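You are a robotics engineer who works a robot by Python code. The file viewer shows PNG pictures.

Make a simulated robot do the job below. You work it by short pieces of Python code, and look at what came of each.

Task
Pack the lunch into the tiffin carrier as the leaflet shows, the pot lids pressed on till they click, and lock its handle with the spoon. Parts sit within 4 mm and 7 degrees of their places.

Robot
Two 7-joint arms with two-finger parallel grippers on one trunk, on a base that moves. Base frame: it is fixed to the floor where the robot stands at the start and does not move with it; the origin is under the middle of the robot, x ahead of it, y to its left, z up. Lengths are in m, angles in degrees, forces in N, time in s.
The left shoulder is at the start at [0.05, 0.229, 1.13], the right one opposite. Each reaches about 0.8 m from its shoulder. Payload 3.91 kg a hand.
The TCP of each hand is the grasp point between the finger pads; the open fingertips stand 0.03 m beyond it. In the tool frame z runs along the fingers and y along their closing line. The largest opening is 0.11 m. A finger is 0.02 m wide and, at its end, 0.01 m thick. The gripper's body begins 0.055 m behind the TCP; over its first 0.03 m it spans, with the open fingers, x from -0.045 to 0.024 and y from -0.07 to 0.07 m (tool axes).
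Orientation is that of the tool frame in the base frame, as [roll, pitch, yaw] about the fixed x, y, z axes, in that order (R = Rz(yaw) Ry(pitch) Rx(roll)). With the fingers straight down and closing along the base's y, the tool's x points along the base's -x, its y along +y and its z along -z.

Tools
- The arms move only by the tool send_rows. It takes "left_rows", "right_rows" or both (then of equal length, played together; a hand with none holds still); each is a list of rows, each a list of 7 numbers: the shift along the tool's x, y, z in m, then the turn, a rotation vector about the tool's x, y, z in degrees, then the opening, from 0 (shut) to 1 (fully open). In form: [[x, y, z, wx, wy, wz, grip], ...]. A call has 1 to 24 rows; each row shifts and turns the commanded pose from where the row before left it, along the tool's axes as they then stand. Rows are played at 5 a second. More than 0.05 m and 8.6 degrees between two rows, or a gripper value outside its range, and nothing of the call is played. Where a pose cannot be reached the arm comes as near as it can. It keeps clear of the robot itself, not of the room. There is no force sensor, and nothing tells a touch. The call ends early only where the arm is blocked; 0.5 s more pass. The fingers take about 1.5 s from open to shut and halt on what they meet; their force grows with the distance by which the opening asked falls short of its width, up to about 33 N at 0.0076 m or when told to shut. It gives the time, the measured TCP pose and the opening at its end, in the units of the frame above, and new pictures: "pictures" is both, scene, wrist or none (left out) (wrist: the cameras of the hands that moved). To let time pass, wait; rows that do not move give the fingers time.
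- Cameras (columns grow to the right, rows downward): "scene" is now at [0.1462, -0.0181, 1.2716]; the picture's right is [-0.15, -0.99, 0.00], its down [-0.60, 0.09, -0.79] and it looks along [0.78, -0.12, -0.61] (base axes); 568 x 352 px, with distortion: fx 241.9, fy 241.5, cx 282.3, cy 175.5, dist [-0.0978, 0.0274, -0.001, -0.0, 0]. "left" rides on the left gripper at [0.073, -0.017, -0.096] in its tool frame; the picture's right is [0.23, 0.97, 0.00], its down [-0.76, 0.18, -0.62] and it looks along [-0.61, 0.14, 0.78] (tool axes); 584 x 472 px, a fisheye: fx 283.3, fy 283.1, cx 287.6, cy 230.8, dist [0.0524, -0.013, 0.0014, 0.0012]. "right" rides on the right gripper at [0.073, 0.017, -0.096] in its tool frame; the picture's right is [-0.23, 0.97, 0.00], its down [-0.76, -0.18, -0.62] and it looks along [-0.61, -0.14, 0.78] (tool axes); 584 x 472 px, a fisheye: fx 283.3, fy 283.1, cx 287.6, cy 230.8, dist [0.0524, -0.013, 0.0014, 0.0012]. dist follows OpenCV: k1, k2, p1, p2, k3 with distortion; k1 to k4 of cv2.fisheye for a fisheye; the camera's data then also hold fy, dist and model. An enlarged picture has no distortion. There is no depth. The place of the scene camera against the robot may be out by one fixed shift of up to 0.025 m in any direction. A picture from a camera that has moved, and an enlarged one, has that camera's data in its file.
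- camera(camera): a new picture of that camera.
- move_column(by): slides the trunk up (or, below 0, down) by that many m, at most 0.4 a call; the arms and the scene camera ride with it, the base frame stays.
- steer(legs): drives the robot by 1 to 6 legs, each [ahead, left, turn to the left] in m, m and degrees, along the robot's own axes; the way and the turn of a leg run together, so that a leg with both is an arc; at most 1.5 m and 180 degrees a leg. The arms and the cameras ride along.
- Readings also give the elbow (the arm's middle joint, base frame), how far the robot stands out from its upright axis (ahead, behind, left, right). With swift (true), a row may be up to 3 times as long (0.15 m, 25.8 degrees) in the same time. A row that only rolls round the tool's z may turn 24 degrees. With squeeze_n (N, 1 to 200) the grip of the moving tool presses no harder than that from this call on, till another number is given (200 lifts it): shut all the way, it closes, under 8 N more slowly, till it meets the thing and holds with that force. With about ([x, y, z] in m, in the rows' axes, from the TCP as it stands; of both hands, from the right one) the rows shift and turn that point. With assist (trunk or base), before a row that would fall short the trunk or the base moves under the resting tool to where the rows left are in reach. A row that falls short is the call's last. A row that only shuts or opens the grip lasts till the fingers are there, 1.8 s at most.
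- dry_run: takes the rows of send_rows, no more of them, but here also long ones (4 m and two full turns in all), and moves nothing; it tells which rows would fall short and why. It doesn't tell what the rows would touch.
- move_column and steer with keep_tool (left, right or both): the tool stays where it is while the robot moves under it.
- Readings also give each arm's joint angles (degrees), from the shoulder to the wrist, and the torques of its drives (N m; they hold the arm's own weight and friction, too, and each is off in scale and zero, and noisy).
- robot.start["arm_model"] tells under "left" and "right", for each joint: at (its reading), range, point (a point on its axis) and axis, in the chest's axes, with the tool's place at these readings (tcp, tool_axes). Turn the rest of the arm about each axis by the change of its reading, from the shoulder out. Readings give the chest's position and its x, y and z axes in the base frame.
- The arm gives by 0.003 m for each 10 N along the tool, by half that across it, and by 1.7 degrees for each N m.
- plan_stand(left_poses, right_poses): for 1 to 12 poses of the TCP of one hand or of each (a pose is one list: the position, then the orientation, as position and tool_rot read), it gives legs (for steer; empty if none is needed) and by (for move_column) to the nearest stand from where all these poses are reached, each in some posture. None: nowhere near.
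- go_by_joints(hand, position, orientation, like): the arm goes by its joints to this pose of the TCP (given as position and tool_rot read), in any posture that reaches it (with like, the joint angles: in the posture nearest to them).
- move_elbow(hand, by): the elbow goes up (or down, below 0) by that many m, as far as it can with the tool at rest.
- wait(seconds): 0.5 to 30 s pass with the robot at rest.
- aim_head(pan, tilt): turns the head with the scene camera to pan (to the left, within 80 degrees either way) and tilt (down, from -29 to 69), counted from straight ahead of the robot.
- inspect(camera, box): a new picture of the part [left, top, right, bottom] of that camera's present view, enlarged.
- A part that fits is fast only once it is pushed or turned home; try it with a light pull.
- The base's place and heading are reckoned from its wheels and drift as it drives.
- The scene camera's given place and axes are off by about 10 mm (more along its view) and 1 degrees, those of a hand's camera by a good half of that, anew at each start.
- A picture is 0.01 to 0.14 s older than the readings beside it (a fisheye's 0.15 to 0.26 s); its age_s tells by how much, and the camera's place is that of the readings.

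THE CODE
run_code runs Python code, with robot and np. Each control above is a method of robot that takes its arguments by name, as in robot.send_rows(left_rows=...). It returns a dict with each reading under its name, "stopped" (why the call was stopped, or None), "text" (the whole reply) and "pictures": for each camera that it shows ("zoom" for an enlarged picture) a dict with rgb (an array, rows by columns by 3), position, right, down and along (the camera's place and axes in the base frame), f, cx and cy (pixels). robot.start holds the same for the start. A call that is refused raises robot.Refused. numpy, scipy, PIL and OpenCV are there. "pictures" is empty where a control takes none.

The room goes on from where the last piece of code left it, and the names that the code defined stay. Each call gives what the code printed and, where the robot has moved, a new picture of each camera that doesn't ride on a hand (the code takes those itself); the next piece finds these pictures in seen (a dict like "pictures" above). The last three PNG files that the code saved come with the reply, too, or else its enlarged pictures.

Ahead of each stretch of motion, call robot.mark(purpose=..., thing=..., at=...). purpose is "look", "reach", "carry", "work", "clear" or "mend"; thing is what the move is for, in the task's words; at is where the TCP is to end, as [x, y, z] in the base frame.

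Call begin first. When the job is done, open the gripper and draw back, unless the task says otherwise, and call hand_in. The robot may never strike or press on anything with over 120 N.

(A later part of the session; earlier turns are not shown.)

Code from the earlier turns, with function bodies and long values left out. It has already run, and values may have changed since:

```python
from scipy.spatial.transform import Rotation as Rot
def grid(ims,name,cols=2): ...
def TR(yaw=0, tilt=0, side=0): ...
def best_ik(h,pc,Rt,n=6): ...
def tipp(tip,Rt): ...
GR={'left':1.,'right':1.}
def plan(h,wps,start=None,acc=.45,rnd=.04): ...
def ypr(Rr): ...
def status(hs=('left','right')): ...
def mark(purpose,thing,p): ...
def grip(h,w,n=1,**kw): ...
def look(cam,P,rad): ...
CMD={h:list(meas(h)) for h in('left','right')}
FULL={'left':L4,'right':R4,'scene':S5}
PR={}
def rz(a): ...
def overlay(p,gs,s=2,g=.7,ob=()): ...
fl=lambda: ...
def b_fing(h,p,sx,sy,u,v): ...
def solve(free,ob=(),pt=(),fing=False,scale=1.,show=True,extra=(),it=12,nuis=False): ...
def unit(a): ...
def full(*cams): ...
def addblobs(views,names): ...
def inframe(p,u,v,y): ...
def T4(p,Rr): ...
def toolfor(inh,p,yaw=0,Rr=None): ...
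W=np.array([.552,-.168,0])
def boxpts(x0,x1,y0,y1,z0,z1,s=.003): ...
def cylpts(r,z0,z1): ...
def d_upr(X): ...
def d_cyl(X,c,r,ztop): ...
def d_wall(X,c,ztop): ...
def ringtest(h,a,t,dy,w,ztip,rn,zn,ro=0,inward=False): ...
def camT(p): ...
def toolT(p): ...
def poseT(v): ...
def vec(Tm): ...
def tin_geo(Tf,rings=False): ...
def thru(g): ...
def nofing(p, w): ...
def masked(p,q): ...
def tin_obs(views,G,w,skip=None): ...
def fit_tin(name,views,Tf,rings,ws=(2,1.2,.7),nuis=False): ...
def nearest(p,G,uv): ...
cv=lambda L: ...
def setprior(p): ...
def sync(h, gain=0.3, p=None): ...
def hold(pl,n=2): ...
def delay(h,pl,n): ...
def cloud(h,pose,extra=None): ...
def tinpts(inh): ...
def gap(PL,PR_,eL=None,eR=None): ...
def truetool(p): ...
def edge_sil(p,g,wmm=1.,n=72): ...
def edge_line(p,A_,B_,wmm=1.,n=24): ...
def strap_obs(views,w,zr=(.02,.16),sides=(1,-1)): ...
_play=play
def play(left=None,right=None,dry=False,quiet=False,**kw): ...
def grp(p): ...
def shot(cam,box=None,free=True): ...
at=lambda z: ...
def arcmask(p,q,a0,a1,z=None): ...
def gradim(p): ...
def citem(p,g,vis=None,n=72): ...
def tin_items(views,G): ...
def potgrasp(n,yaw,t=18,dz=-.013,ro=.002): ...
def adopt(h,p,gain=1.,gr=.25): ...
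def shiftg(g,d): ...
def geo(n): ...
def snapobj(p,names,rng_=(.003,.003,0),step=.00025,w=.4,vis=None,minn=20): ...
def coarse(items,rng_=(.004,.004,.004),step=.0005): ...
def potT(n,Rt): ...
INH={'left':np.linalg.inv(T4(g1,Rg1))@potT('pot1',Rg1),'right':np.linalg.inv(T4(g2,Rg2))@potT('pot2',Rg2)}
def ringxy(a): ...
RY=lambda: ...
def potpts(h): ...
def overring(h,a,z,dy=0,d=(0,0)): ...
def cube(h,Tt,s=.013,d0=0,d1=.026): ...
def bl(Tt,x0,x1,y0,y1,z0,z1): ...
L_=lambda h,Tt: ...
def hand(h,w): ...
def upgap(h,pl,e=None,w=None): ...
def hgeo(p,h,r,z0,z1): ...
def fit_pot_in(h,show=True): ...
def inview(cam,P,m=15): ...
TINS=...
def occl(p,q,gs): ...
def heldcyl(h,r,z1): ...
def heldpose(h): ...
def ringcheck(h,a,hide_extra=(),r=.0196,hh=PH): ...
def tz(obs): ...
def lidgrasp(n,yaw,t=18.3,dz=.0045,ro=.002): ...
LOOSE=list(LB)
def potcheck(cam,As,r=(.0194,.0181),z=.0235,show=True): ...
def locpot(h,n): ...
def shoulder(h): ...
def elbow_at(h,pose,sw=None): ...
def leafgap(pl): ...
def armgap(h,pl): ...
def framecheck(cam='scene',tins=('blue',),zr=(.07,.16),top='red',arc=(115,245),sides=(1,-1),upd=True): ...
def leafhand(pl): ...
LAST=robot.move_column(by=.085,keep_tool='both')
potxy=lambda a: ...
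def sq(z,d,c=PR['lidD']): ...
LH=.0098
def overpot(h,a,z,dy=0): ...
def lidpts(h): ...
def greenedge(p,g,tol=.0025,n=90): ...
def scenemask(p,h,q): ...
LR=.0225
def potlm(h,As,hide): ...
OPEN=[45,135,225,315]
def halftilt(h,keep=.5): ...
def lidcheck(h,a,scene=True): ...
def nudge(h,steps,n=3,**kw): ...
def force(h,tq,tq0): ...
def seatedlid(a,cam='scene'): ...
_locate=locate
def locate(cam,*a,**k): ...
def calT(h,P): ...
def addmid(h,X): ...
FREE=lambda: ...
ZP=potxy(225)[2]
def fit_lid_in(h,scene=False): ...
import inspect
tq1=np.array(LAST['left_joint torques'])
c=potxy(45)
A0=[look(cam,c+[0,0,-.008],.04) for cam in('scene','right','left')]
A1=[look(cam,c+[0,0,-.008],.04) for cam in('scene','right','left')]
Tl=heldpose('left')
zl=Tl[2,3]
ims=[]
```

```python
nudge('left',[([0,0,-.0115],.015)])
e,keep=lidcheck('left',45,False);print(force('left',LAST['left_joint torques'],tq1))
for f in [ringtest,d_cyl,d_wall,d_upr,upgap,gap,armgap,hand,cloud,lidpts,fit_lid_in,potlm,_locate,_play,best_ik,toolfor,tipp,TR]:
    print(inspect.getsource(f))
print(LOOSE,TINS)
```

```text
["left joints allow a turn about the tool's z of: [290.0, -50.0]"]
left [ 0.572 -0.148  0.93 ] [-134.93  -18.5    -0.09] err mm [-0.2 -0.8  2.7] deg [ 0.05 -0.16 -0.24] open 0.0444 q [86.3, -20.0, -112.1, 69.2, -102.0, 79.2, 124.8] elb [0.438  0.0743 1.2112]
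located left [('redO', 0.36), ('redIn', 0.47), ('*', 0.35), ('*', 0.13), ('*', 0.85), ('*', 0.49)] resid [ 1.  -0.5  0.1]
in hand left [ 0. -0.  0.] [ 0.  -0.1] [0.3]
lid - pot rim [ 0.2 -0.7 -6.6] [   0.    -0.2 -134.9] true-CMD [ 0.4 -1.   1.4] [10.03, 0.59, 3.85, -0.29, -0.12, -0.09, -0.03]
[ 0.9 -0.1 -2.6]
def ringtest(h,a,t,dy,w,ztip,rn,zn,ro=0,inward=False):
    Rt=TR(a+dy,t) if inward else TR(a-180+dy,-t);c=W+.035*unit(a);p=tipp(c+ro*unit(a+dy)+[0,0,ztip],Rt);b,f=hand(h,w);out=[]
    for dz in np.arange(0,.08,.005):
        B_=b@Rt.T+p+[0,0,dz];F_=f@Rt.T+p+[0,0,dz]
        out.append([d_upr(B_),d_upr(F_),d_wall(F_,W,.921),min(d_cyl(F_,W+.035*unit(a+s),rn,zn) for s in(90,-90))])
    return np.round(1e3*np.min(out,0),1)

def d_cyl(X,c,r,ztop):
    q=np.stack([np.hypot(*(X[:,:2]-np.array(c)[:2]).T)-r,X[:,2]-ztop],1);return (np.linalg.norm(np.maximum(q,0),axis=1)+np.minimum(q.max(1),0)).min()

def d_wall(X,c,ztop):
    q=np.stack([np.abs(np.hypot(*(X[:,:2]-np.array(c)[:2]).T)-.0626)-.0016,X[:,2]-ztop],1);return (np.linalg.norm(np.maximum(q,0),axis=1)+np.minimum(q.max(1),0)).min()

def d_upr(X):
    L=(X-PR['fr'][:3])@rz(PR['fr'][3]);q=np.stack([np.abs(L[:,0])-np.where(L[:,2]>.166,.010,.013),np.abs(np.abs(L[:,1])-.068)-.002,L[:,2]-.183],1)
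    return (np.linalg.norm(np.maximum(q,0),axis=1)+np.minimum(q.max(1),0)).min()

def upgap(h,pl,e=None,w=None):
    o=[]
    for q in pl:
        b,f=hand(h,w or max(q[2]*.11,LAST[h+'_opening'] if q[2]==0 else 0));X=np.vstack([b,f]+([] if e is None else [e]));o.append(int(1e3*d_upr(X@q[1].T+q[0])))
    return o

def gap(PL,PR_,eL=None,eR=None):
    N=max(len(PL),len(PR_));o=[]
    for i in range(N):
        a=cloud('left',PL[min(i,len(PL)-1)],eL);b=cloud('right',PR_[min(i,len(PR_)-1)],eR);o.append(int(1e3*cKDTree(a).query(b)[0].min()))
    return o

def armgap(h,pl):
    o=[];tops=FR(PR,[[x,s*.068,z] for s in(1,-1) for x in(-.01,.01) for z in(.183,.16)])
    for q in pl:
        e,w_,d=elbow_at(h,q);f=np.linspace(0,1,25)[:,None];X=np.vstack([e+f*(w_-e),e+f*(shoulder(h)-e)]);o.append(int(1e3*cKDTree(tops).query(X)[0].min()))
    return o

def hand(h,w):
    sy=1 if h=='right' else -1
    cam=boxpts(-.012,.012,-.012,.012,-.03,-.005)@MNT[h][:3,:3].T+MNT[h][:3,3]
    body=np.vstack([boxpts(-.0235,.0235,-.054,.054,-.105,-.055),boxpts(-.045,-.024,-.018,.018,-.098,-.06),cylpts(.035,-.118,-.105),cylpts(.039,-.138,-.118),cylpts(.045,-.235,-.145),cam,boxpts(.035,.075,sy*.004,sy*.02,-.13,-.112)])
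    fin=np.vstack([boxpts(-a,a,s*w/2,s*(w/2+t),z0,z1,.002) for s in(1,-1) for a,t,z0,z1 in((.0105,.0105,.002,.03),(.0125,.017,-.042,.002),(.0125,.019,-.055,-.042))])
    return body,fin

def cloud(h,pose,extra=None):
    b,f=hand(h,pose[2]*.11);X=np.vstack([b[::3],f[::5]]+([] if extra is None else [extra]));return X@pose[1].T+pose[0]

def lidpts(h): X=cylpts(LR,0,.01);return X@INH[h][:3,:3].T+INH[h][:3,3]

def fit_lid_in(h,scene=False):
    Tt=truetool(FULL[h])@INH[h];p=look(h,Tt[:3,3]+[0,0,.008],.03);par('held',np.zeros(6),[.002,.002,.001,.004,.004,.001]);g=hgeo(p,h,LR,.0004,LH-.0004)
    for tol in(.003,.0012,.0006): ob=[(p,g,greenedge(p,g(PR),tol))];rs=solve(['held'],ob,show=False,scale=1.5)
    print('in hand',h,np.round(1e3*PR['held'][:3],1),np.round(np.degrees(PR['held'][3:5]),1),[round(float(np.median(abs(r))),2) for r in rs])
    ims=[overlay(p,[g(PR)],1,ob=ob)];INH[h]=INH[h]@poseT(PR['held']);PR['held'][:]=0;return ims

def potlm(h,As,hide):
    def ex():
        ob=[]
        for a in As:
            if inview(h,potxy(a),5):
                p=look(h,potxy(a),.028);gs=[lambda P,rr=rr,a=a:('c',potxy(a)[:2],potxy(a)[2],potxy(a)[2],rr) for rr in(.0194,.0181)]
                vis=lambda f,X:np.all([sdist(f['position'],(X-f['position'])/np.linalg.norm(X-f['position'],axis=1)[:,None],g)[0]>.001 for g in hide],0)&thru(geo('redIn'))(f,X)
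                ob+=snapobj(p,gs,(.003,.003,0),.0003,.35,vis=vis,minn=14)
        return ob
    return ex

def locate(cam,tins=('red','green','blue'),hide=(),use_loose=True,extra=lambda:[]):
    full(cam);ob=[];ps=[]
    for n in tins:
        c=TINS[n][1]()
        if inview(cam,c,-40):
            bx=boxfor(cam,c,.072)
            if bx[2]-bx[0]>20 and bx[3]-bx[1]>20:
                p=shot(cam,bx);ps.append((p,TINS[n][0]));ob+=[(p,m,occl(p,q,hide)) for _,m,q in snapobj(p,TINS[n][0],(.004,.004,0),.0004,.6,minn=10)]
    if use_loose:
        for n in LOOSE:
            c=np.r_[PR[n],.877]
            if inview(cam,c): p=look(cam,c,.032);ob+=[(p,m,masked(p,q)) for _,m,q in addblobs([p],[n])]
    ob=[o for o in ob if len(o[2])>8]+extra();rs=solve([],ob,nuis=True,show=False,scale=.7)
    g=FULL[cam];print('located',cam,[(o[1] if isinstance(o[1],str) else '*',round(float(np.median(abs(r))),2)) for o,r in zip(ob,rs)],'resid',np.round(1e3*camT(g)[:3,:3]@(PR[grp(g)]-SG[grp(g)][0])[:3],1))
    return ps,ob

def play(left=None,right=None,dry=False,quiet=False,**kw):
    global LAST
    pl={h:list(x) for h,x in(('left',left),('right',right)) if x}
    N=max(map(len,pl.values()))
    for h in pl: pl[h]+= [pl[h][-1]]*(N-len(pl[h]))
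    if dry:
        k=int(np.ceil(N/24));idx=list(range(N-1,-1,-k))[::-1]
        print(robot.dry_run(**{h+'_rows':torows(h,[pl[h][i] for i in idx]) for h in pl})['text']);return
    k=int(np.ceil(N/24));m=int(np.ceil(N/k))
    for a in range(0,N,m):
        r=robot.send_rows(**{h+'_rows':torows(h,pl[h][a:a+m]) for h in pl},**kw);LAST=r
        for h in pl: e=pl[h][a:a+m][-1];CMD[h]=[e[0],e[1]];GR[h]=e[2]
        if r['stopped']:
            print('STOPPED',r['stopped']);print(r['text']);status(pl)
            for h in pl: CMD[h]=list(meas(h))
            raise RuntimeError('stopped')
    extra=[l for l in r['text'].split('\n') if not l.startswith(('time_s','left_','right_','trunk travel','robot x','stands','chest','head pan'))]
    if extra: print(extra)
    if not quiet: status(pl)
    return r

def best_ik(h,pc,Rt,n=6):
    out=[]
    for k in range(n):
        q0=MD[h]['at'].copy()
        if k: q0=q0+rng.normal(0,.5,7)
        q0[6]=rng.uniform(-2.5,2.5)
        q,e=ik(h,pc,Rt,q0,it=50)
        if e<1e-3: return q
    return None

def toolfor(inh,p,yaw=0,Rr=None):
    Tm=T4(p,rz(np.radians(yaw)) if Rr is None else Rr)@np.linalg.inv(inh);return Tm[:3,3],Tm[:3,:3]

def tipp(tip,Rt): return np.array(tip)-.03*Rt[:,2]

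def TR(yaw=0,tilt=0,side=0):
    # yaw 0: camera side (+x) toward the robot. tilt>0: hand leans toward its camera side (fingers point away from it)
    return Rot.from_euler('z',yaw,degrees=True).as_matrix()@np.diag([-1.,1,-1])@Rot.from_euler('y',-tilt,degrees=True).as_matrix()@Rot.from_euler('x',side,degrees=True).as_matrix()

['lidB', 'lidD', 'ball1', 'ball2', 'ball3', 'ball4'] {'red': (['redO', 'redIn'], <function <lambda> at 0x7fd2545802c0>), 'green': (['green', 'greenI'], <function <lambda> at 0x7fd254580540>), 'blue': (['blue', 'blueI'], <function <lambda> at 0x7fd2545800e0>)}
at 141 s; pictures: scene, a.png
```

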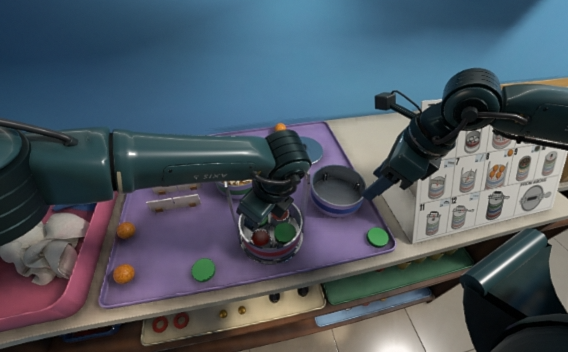

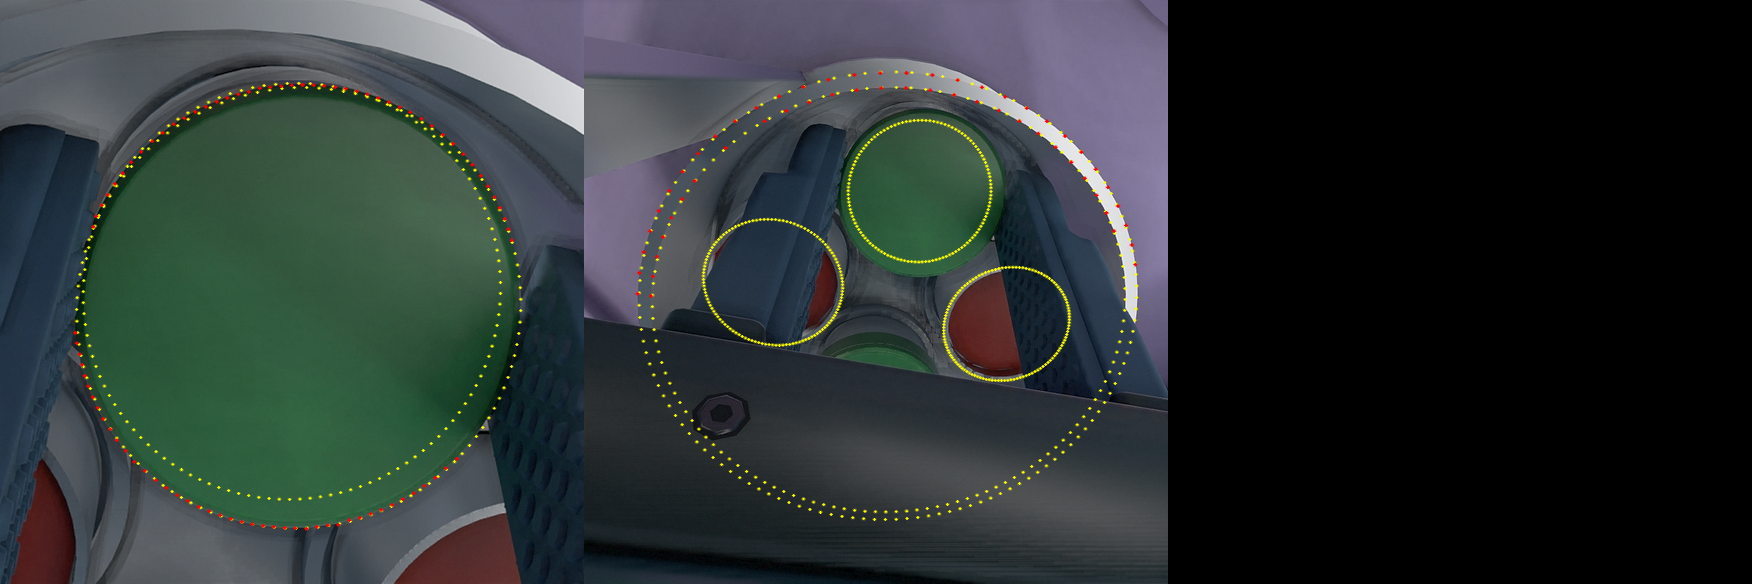

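```python
h='left'
p0,R0=CMD[h]
gp,gR=lidgrasp('lidB',185,18.3,dz=.0048,ro=.002)
wps=[(p0+[0,0,.001],R0,.05,.02,.001),(p0+[0,0,.035],R0,.05,.10,.005),(np.r_[p0[:2],1.035],R0,.05,.16,.02)]
top=np.r_[p0[:2],1.045]
for cand in ([top+[-.035,.0,.02],TR(215,-18.3)],):
    pass
w2=[(p0+[0,0,.04],R0,.05,.10,.005),(np.r_[p0[:2],1.075],R0,.05,.18,.025),(np.r_[gp[:2]+[0,.0],1.075],TR(195,-18.3),.06,.22,.04),(gp+[0,0,.04],gR,.062,.18)]
g0=GR[h];GR[h]=.05/.11
pl=plan(h,w2);GR[h]=g0
print(len(pl),upgap(h,pl));print(upgap(h,[(gp,gR,.062/.11)]))
print(gap(pl,[(CMD['right'][0],CMD['right'][1],GR['right'])]))
play(left=pl+[(gp,gR,.56)],dry=True)
```

```text
15 [4, 4, 6, 6, 6, 0, 9, 0, 13, 37, 44, 43, 44, 44, 44]
[44]
[107, 112, 116, 120, 117, 125, 159, 188, 218, 244, 252, 254, 256, 258, 259]
every row is in reach
at 141 s; pictures: scene
```

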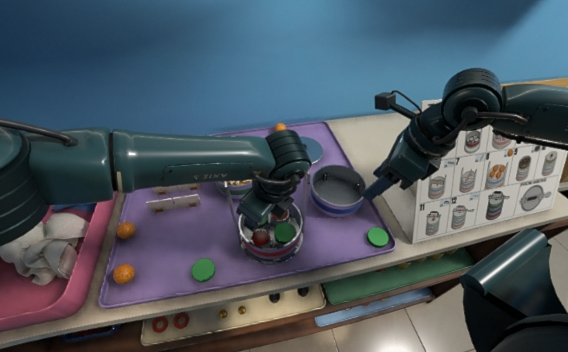

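```python
def dense(pl,k=3):
    o=[]
    for a,b in zip(pl[:-1],pl[1:]):
        rv=Rot.from_matrix(a[1].T@b[1]).as_rotvec()
        for f in np.arange(k)/k: o.append((a[0]+f*(b[0]-a[0]),a[1]@Rot.from_rotvec(f*rv).as_matrix(),a[2]+f*(b[2]-a[2])))
    return o+[pl[-1]]
def mk(z1,mid,ym):
    w2=[(p0+[0,0,.04],R0,.05,.10,.005),(np.r_[p0[:2],z1],R0,.05,.18,.02),(np.array(mid),TR(ym,-18.3),.052,.22,.05),(np.r_[gp[:2]+[-.005,0],1.0],TR(187,-18.3),.06,.22,.04),(gp+[0,0,.04],gR,.062,.18)]
    g0=GR[h];GR[h]=.05/.11;pl=plan(h,w2);GR[h]=g0;return pl
for z1,mid,ym in((1.035,(.49,-.15,1.05),212),(1.04,(.48,-.15,1.05),210),(1.04,(.475,-.14,1.05),205)):
    pl=mk(z1,mid,ym);print(len(pl),upgap(h,dense(pl,2)))
```

```text
13 [4, 4, 4, 4, 6, 6, 6, 6, 6, 10, 23, 31, 41, 38, 31, 25, 24, 29, 39, 43, 46, 46, 45, 45, 44]
13 [4, 4, 4, 4, 6, 6, 6, 6, 6, 9, 22, 32, 44, 45, 40, 32, 28, 30, 39, 43, 46, 46, 45, 45, 44]
13 [4, 4, 4, 6, 6, 6, 6, 6, 5, 6, 17, 28, 40, 46, 44, 36, 32, 31, 38, 42, 46, 46, 45, 45, 44]
at 141 s; pictures: none, as the robot has not moved
```

```python
pl=mk(1.04,(.48,-.15,1.05),210)
mark('clear','pot lid',np.r_[p0[:2],1.04])
grip(h,.05,quiet=True);OPEN.remove(45)
k=5
mark('reach','pot lid',gp)
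play(left=hold(pl,3))
ps,ob=locate('left',tins=('red',))
print(np.round(1e3*(truetool(FULL[h])[:3,3]-CMD[h][0]),1))
p=look('left',np.r_[PR['lidB'],.87],.05)
grid([FULL['left']['rgb'],overlay(p,[geo('lidB')],1),seatedlid(45),seatedlid(225)],'a.png',2)
```

```text
["left joints allow a turn about the tool's z of: [290.0, -50.0]"]
["left joints allow a turn about the tool's z of: [230.0, -110.0]"]
left [ 0.487  -0.0221  0.939 ] [-175.04  -18.1     0.18] err mm [-1.5  0.1 -0.1] deg [ 0.17  0.22 -0.04] open 0.0607 q [92.7, 11.7, -116.3, 116.6, -119.0, 69.5, 104.7] elb [0.4204 0.2447 1.2468]
located left [('redO', 0.19), ('redIn', 0.37), ('lidB', 0.46), ('ball1', 0.23)] resid [-0.2 -0.1 -1.1]
[-0.9  0.4 -1.4]
45 lid - pot rim [ 1.  -0.8 -6. ] 90
225 lid - pot rim [ 1.7 -0.3 -6.6] 88
at 145 s; pictures: scene, a.png
```

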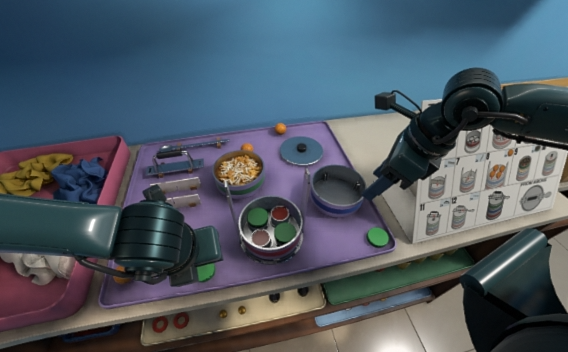

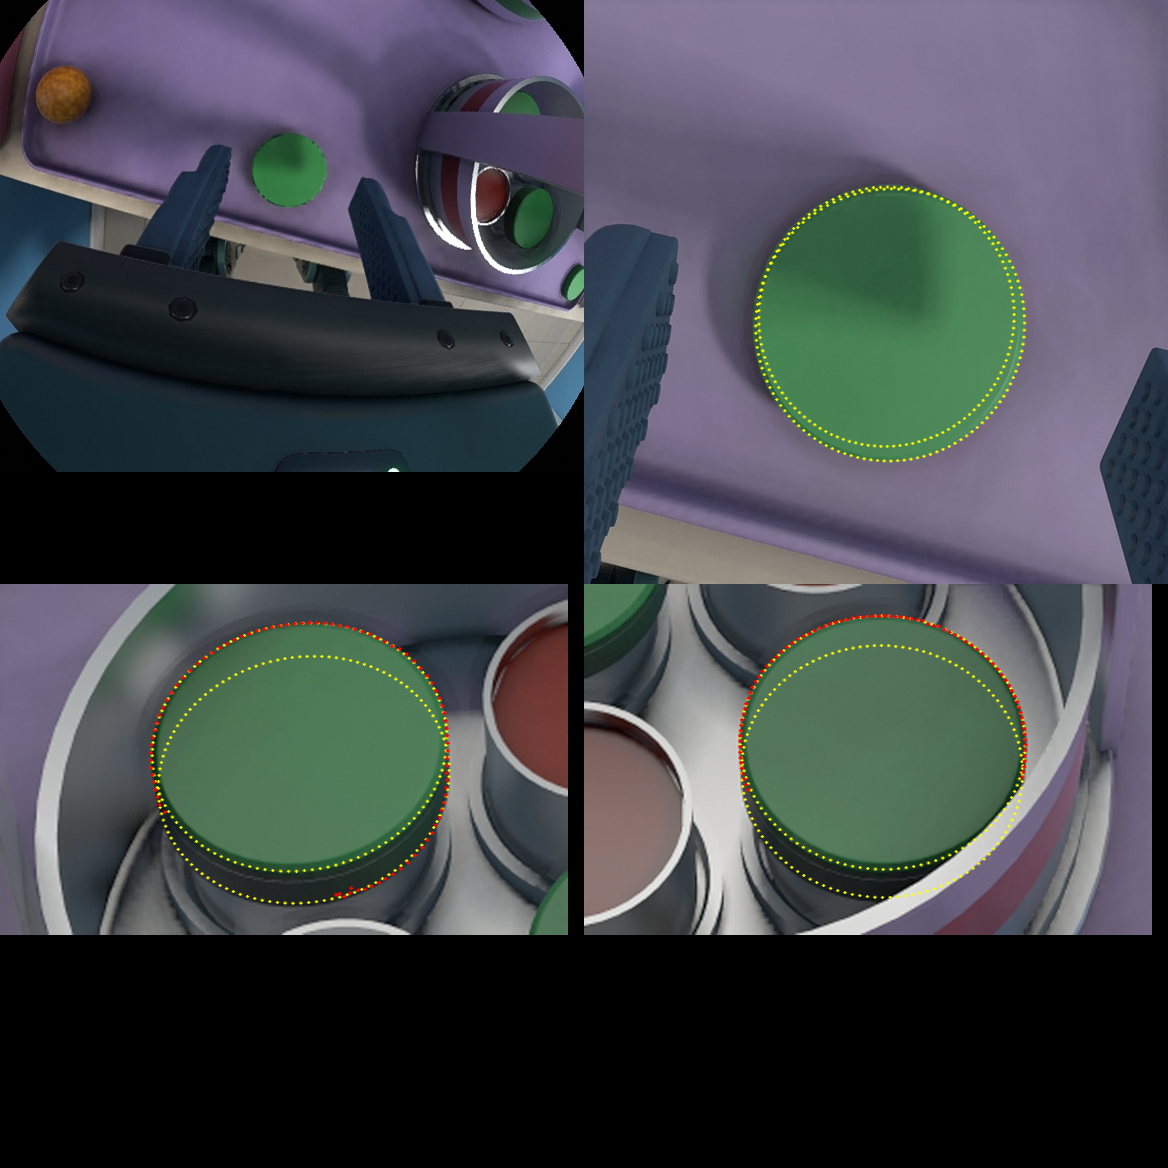

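```python
print(W,ZP,LR,LH,[np.round(1e3*(potxy(a)-W)[:2],1) for a in(45,135,225,315)])
for ro in(.002,.003,.004,.005):
    for w in(.0444,.049):
        print(ro,w,[ringtest('left',315,18.3,dy,w,ZP-.007+.0048,LR,ZP+.0028,ro) for dy in(-1,0,1)],ringtest('right',135,19,-1,w,ZP-.007+.0048,LR,ZP+.0028,ro))
```

```text
[ 0.552 -0.168  0.   ] 0.9042222692691309 0.0225 0.0098 [array([24.8, 25.6]), array([-24.1,  26.1]), array([-23.9, -24.2]), array([ 25.7, -23.3])]
0.002 0.0444 [array([6.5, 9.5, 3.4, 1.4]), array([5.5, 9.3, 3.8, 1.9]), array([4.6, 9. , 3.4, 1.4])] [ 7.2 10.3  3.5  1.3]
0.002 0.049 [array([6.5, 7.9, 2.1, 1.2]), array([5.5, 7.6, 2.4, 1.8]), array([4.6, 7.3, 2.1, 1.2])] [7.2 8.7 2.1 1.2]
0.003 0.0444 [array([5.5, 8.8, 2.6, 2.4]), array([4.6, 8.5, 2.9, 2.9]), array([3.6, 8.3, 2.6, 2.4])] [6.3 9.6 2.6 2.3]
0.003 0.049 [array([5.5, 7.2, 1.3, 2.2]), array([4.6, 6.9, 1.6, 2.8]), array([3.6, 6.7, 1.3, 2.2])] [6.3 8.  1.3 2.2]
0.004 0.0444 [array([4.5, 8.1, 1.8, 3.3]), array([3.6, 7.8, 2.1, 3.8]), array([2.7, 7.6, 1.8, 3.3])] [5.4 8.9 1.8 3.2]
0.004 0.049 [array([4.5, 6.5, 0.5, 3.2]), array([3.6, 6.2, 0.8, 3.7]), array([2.7, 6. , 0.5, 3.2])] [5.4 7.3 0.5 3. ]
0.005 0.0444 [array([3.5, 7.3, 1. , 4.2]), array([2.6, 7.1, 1.3, 4.7]), array([1.7, 6.9, 1. , 4.2])] [4.5 8.1 1.  4. ]
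0.005 0.049 [array([ 3.5,  5.8, -0.4,  4. ]), array([ 2.6,  5.5, -0. ,  4.6]), array([ 1.7,  5.3, -0.4,  4. ])] [ 4.5  6.5 -0.3  3.9]
at 145 s; pictures: none, as the robot has not moved
```

```python
adopt('left',FULL['left'],.7,.25)
gp,gR=lidgrasp('lidB',185,18.3,dz=.0048,ro=.003)
play(left=hold(plan('left',[(gp+[0,0,.008],gR,.058,.08,.003),(gp,gR,.056,.03)]),2),quiet=True)
ps,ob=locate('left',tins=('red',))
Tt=truetool(FULL['left']);print(np.round(1e3*(Tt[:3,3]-gp),1))
p=look('left',np.r_[PR['lidB'],.87],.05)
grid([FULL['left']['rgb'],overlay(p,[geo('lidB')],1)],'a.png',2)
```

```text
adopt left [-0.9  0.4 -1.4] [ 0.06  0.1  -0.04]
["left joints allow a turn about the tool's z of: [300.0, -110.0]"]
located left [('redO', 0.18), ('redIn', 0.22), ('lidB', 0.47), ('ball1', 0.36)] resid [ 0.7 -0.4  0.1]
[1.3 0.4 0.3]
at 146 s; pictures: scene, a.png
```

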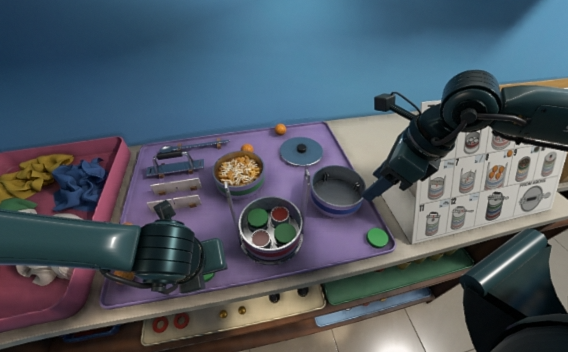

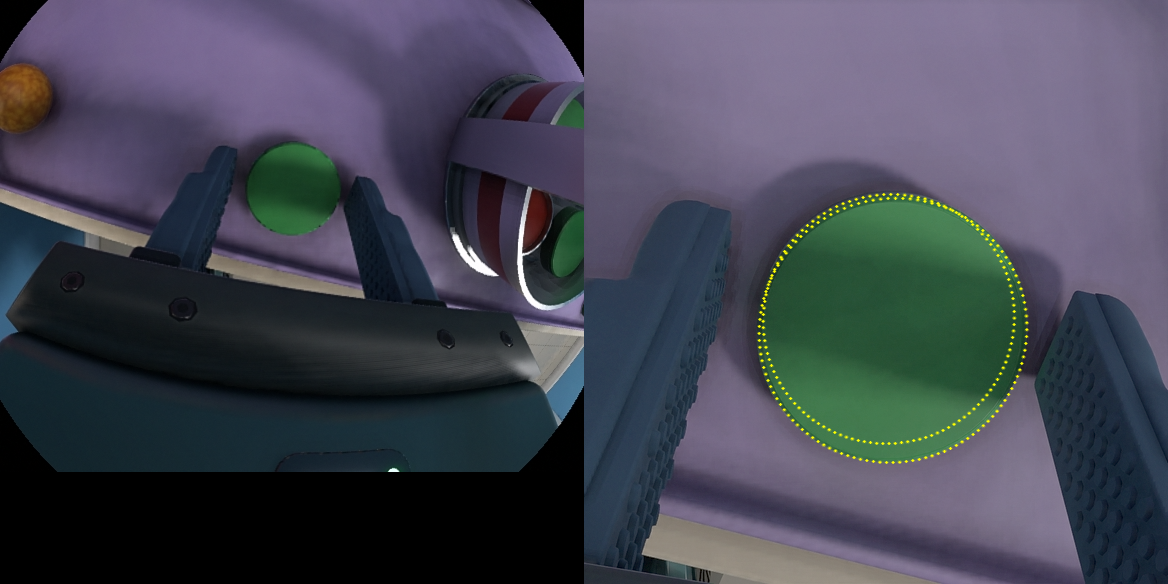

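```python
INH['left']=np.linalg.inv(truetool(FULL['left']))@T4(np.r_[PR['lidB'],PR['zt'][0]],rz(np.radians(185)))
ims=fit_lid_in('left');Tl=heldpose('left');Tt=truetool(FULL['left'])
want=tipp(Tl[:3,3]+[0,0,.0048]+.003*unit(185+180),gR);d=want-Tt[:3,3];print(np.round(1e3*d,1),np.round(1e3*(Tl[:3,3]-np.r_[PR['lidB'],PR['zt'][0]]),1))
d[2]=np.clip(d[2],-.0005,.0005)
p1=CMD['left'][0]+d*.9
play(left=[(p1,CMD['left'][1],.051/.11),(p1,CMD['left'][1],.051/.11),(p1,CMD['left'][1],0.),(p1,CMD['left'][1],0.)])
LOOSE.remove('lidB')
locate('left',tins=('red',))
INH['left']=np.linalg.inv(truetool(FULL['left']))@T4(Tl[:3,3],rz(np.radians(185)))
ims=fit_lid_in('left');print(np.round(1e3*INH['left'][:3,3],1));Tl=heldpose('left');Tt=truetool(FULL['left']);print('tip-lid',np.round(1e3*(Tt[:3,3]+.03*Tt[:3,2]-Tl[:3,3]),1))
grid(ims,'a.png',1)
```

```text
in hand left [-0.  -0.1  0.2] [ 0. -0.] [0.24]
[-1.3 -0.3 -0.1] [0.  0.1 0.2]
["left joints allow a turn about the tool's z of: [300.0, -110.0]"]
left [ 0.4893 -0.0232  0.9002] [-175.01  -18.1     0.27] err mm [ 0.9 -0.9  1.1] deg [ 0.27  0.22 -0.01] open 0.0442 q [87.9, 10.2, -119.9, 112.5, -124.3, 67.0, 105.7] elb [0.4194 0.2381 1.2217]
located left [('redO', 0.21), ('redIn', 0.14), ('ball1', 0.2)] resid [ 0.8  0.3 -0.2]
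in hand left [ 0.1 -0.5  0.3] [-0. -0.] [0.27]
[-4.2 -0.4 33.3]
tip-lid [ 3.  -0.2  4.4]
at 148 s; pictures: scene, a.png
```

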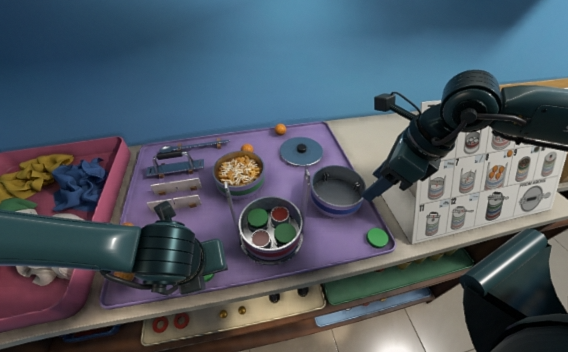

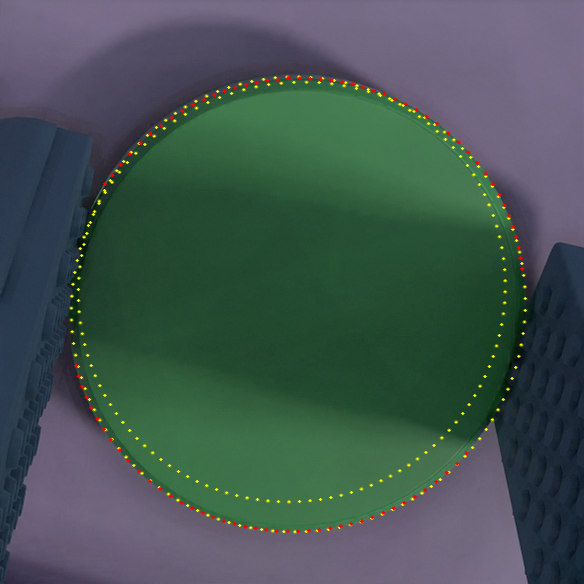

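```python
h='left';p0,R0=CMD[h]
tp,tR=overpot(h,315,ZP+.035)
print(tp,ypr(tR))
def mkL(mid,ym):
    return plan(h,[(p0+[0,0,.03],R0,None,.12,.01),(np.r_[p0[:2]+[-.008,-.01],1.01],TR(180,-18.3),None,.22,.04),(np.array(mid),TR(ym,-18.3),None,.22,.04),(np.r_[tp[:2],1.05],tR,None,.2,.015),(tp,tR,None,.10)])
gpD,gRD=lidgrasp('lidD',-135,18.3,dz=.0052,ro=.0035)
plR=plan('right',[(gpD+[.004,.004,.04],gRD,.05,.15)])
for mid,ym in(((.485,-.14,1.05),160),((.49,-.15,1.05),150),((.49,-.15,1.06),170)):
    pl=mkL(mid,ym);print(len(pl),upgap(h,dense(pl,2),lidpts(h)));print(gap(pl,plR))
print(upgap('right',plR),leafhand('right',plR) if 'leafhand' in globals() else '')
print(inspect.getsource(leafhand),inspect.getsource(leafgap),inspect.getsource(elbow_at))
```

```text
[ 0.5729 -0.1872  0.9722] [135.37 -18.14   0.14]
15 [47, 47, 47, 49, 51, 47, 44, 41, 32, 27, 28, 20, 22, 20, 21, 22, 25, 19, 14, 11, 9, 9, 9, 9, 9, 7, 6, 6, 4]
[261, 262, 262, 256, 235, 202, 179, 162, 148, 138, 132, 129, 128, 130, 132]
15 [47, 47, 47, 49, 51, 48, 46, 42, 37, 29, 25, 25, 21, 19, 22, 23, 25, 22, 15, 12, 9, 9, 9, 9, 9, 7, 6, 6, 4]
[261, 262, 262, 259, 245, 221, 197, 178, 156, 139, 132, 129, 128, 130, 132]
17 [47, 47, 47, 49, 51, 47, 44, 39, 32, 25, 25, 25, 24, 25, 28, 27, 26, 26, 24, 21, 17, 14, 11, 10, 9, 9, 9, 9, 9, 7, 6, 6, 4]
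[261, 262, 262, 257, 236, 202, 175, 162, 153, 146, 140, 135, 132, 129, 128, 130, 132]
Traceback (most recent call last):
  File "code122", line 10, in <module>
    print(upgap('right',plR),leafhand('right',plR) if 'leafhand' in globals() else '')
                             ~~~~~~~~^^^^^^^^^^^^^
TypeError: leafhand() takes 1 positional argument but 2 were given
at 148 s; pictures: none, as the robot has not moved
```

```python
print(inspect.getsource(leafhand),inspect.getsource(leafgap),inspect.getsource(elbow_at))
pl=mkL((.485,-.145,1.05),155)
print(upgap(h,dense(pl,2),lidpts(h)),armgap(h,pl))
print(leafhand(plR+[(gpD,gRD,.05/.11)]),leafgap(plR+[(gpD,gRD,.05/.11)]))
tq,_=overpot(h,315,ZP-.018)
play(left=pl+[(tq,tR,0)],right=plR,dry=True)
```

```text
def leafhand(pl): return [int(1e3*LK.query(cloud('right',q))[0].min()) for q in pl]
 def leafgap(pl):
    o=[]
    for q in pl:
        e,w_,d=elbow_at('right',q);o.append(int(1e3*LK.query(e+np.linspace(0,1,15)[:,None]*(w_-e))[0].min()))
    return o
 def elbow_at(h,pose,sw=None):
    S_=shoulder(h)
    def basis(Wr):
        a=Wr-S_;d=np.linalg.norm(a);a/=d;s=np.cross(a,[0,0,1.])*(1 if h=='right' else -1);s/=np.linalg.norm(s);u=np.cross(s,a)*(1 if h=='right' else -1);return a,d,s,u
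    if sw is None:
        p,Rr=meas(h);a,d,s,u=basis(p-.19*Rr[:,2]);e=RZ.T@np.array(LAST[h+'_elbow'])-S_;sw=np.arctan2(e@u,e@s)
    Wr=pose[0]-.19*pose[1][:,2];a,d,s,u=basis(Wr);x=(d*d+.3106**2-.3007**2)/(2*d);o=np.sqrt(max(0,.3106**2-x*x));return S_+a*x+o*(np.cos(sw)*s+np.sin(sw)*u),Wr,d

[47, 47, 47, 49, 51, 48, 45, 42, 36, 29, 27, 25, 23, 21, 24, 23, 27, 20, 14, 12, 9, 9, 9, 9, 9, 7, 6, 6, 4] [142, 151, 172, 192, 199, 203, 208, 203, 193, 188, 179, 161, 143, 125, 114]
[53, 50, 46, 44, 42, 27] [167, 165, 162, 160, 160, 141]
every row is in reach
at 148 s; pictures: scene
```

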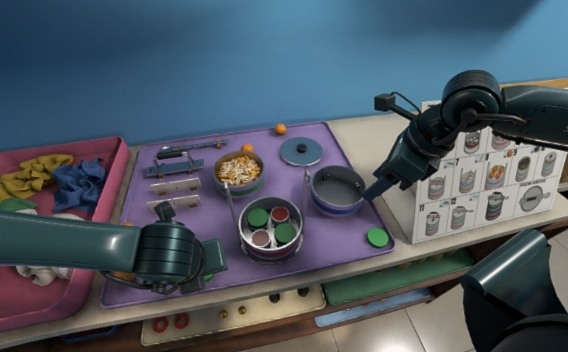

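```python
pl=plan(h,[(p0+[0,0,.03],R0,None,.12,.01),(np.r_[p0[:2]+[-.008,-.01],1.01],TR(180,-18.3),None,.22,.04),(np.array((.485,-.145,1.05)),TR(155,-18.3),None,.22,.04),(np.r_[tp[:2],1.05],tR,None,.2,.015),(np.r_[tp[:2],1.0],tR,None,.10)])
print(upgap(h,pl,lidpts(h)))
mark('carry','pot lid',overpot(h,315,ZP-.007)[0])
play(left=hold(pl,3),right=plR)
e,keep=lidcheck('left',315,False)
```

```text
[47, 47, 50, 46, 39, 28, 24, 23, 23, 18, 10, 9, 9, 9]
["left joints allow a turn about the tool's z of: [200.0, -140.0]", "right joints allow a turn about the tool's z of: [180.0, -180.0]"]
left [ 0.5729 -0.1876  1.0016] [135.79 -17.9    0.27] err mm [ 0.  -0.4  1.6] deg [0.27 0.08 0.43] open 0.0442 q [92.4, -9.5, -103.1, 81.9, -96.6, 62.3, 36.1] elb [0.4416 0.134  1.2453]
right [ 0.4916 -0.3914  0.9401] [-135.2  -18.1   -0. ] err mm [-0.7  1.   0.6] deg [-0.14  0.14 -0.2 ] open 0.0504 q [92.0, 107.0, -120.8, 136.2, -113.1, 52.8, 2.8] elb [ 0.2452 -0.6258  1.2266]
located left [('redO', 0.16), ('redIn', 0.15), ('*', 0.1), ('*', 0.07)] resid [-0.7  0.4 -1. ]
in hand left [-0.2  0.   0.8] [-0. -0.] [0.24]
lid - pot rim [-0.4  0.2 63.3] [ -0.1  -0.3 135.5] true-CMD [-0.5  0.2 -0.3] [11.54, 1.53, 5.45, -0.16, -0.17, -0.23, -0.02]
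at 151 s; pictures: scene, a.png
```

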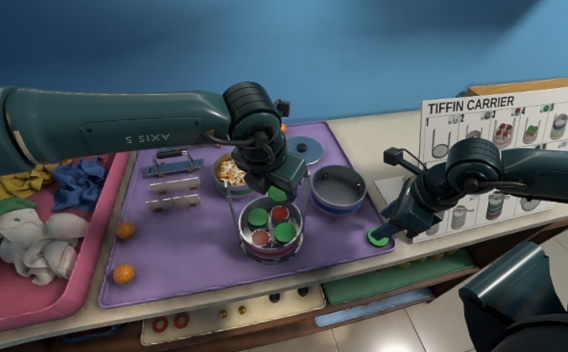

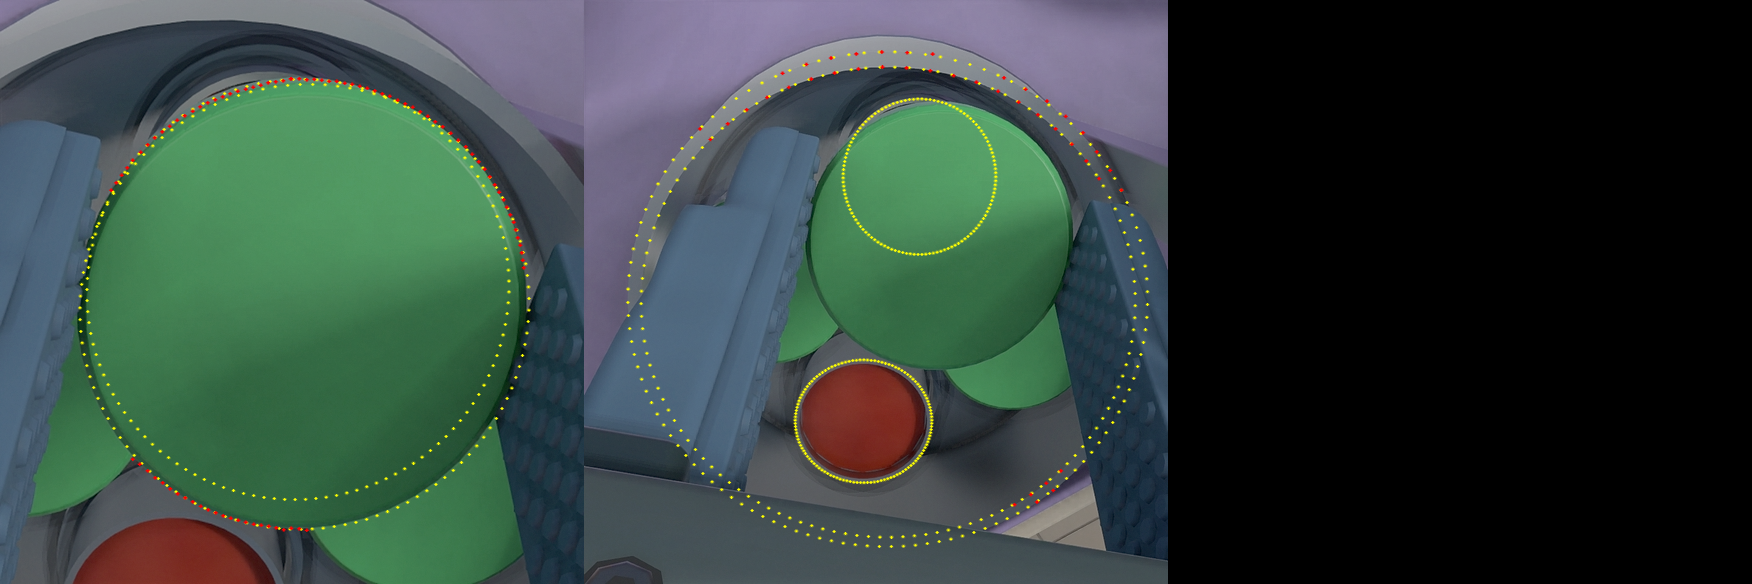

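```python
INH['left']=keep.copy();KEEP=keep.copy()
adopt('left',FULL['left'],.6,.3)
tp,tR=overpot(h,315,ZP+.004)
pl=plan(h,[(tp+[0,0,.02],tR,None,.08,.005),(tp,tR,None,.04)])
print(upgap(h,pl,lidpts(h)))
play(left=hold(pl,3),quiet=True)
e,keep=lidcheck('left',315,False);status(['left'])
```

```text
adopt left [-0.5  0.2 -0.3] [0.21 0.12 0.23]
[6, 6, 4, 4, 4, 4]
["left joints allow a turn about the tool's z of: [210.0, -140.0]"]
located left [('redO', 0.24), ('redIn', 0.1)] resid [-0.5  1.1 -0.2]
in hand left [-0.1  0.1  0.5] [-0. -0.] [0.29]
lid - pot rim [0.4 1.5 4.6] [ -0.2  -0.3 135.6] true-CMD [0.4 1.4 0.2] [11.43, 0.52, 4.83, -0.35, -0.17, -0.32, -0.01]
left [ 0.5745 -0.186   0.9418] [135.79 -17.9    0.27] err mm [1.6 1.2 0.6] deg [0.27 0.08 0.43] open 0.0442 q [87.2, -11.0, -108.7, 78.5, -100.4, 56.9, 36.4] elb [0.4432 0.125  1.2211]
at 153 s; pictures: scene, a.png
```

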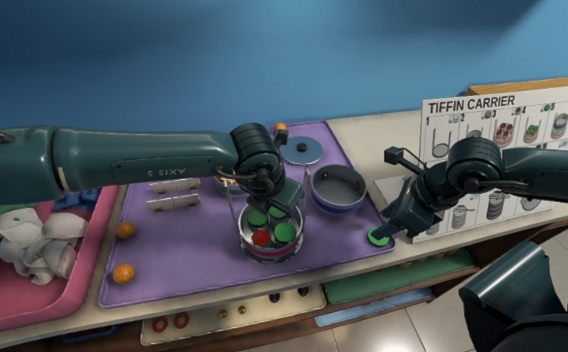

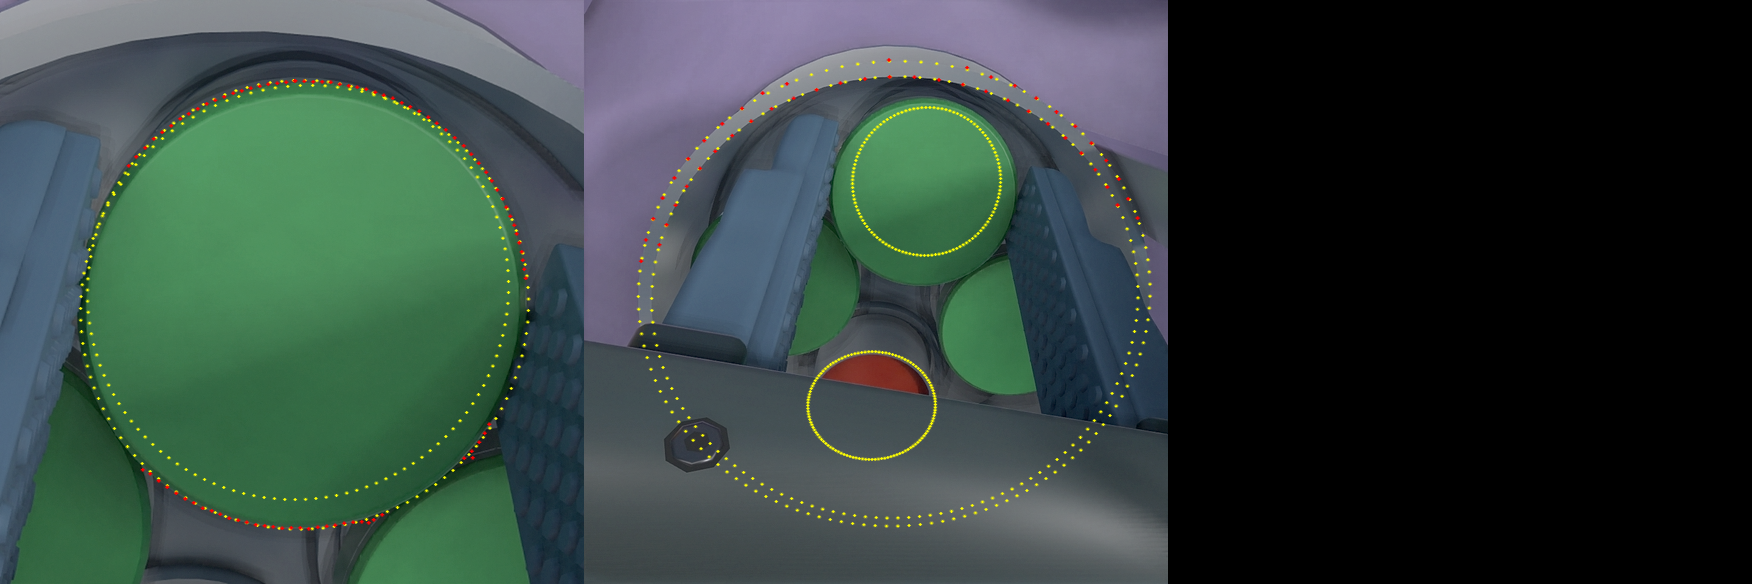

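```python
tq0=np.array(LAST['left_joint torques'])
adopt('left',FULL['left'],1,0)
mark('work','pot lid',CMD['left'][0]+[0,0,-.0115])
nudge('left',[([-.85*e[0],-.85*e[1],-.002],.012),([-.85*e[0],-.85*e[1],-.0115],.012)],quiet=True)
e,keep=lidcheck('left',315,False);print(force('left',LAST['left_joint torques'],tq0));status(['left'])
```

```text
adopt left [0.4 1.4 0.2] [0.28 0.07 0.29]
["left joints allow a turn about the tool's z of: [210.0, -170.0]"]
located left [('redO', 0.21), ('redIn', 0.15)] resid [-0.1  0.5 -0.5]
in hand left [ 0.1 -0.1 -0.4] [-0. -0.] [0.34]
lid - pot rim [ 0.2 -0.6 -6.4] [ -0.2  -0.3 135.6] true-CMD [ 0.2 -1.   0.9] [11.23, 0.64, 4.45, 0.11, -0.08, -0.25, 0.02]
[-0.9  0.7 -0.2]
left [ 0.5741 -0.1891  0.9324] [135.79 -17.9    0.27] err mm [ 1.1 -2.   2.5] deg [0.27 0.08 0.43] open 0.0442 q [86.0, -11.7, -109.5, 77.5, -101.2, 56.1, 36.6] elb [0.4441 0.1213 1.2113]
at 155 s; pictures: scene, a.png
```

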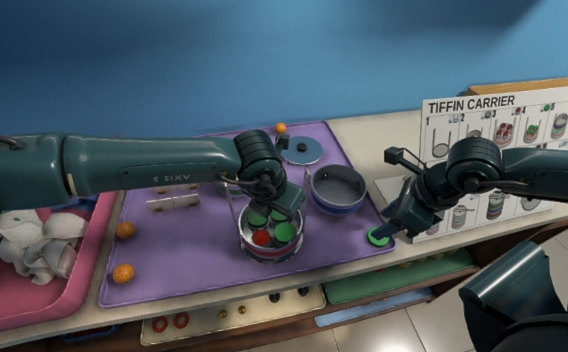

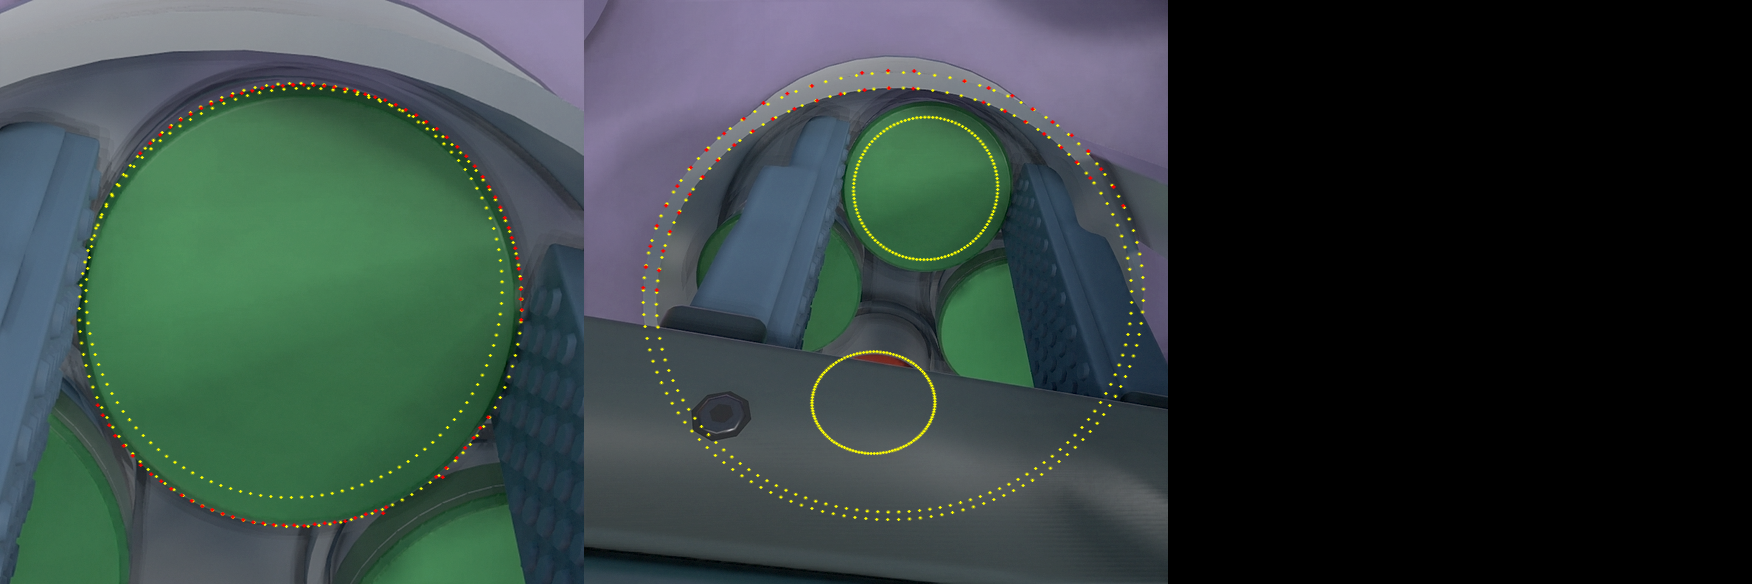

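```python
tq1=np.array(LAST['left_joint torques'])
nudge('left',[([0,0,-.010],.012)],quiet=True)
e,keep=lidcheck('left',315,False);print(force('left',LAST['left_joint torques'],tq1));status(['left'])
c=potxy(315)
A0=[look(cam,c+[0,0,-.008],.04) for cam in('scene','right','left')]
grid([p['rgb'] for p in A0],'b.png',3)
```

```text
["left joints allow a turn about the tool's z of: [210.0, -170.0]"]
located left [('redO', 0.17), ('redIn', 0.12)] resid [-0.8  1.1 -0.9]
in hand left [-0.  -0.   0.3] [-0. -0.] [0.3]
lid - pot rim [ 0.1 -0.7 -7.2] [ -0.1   0.1 135.5] true-CMD [-0.1 -0.9  9.7] [6.37, 1.08, 1.21, -0.18, -0.03, -0.14, 0.04]
[  2.6  -2.7 -14. ]
left [ 0.5736 -0.1885  0.9309] [135.6  -18.5    0.27] err mm [ 0.7 -1.4 11. ] deg [-0.15 -0.35  0.23] open 0.0442 q [85.7, -11.6, -109.7, 77.4, -101.8, 55.6, 36.7] elb [0.442  0.1195 1.2088]
at 156 s; pictures: scene, a.png, b.png
```

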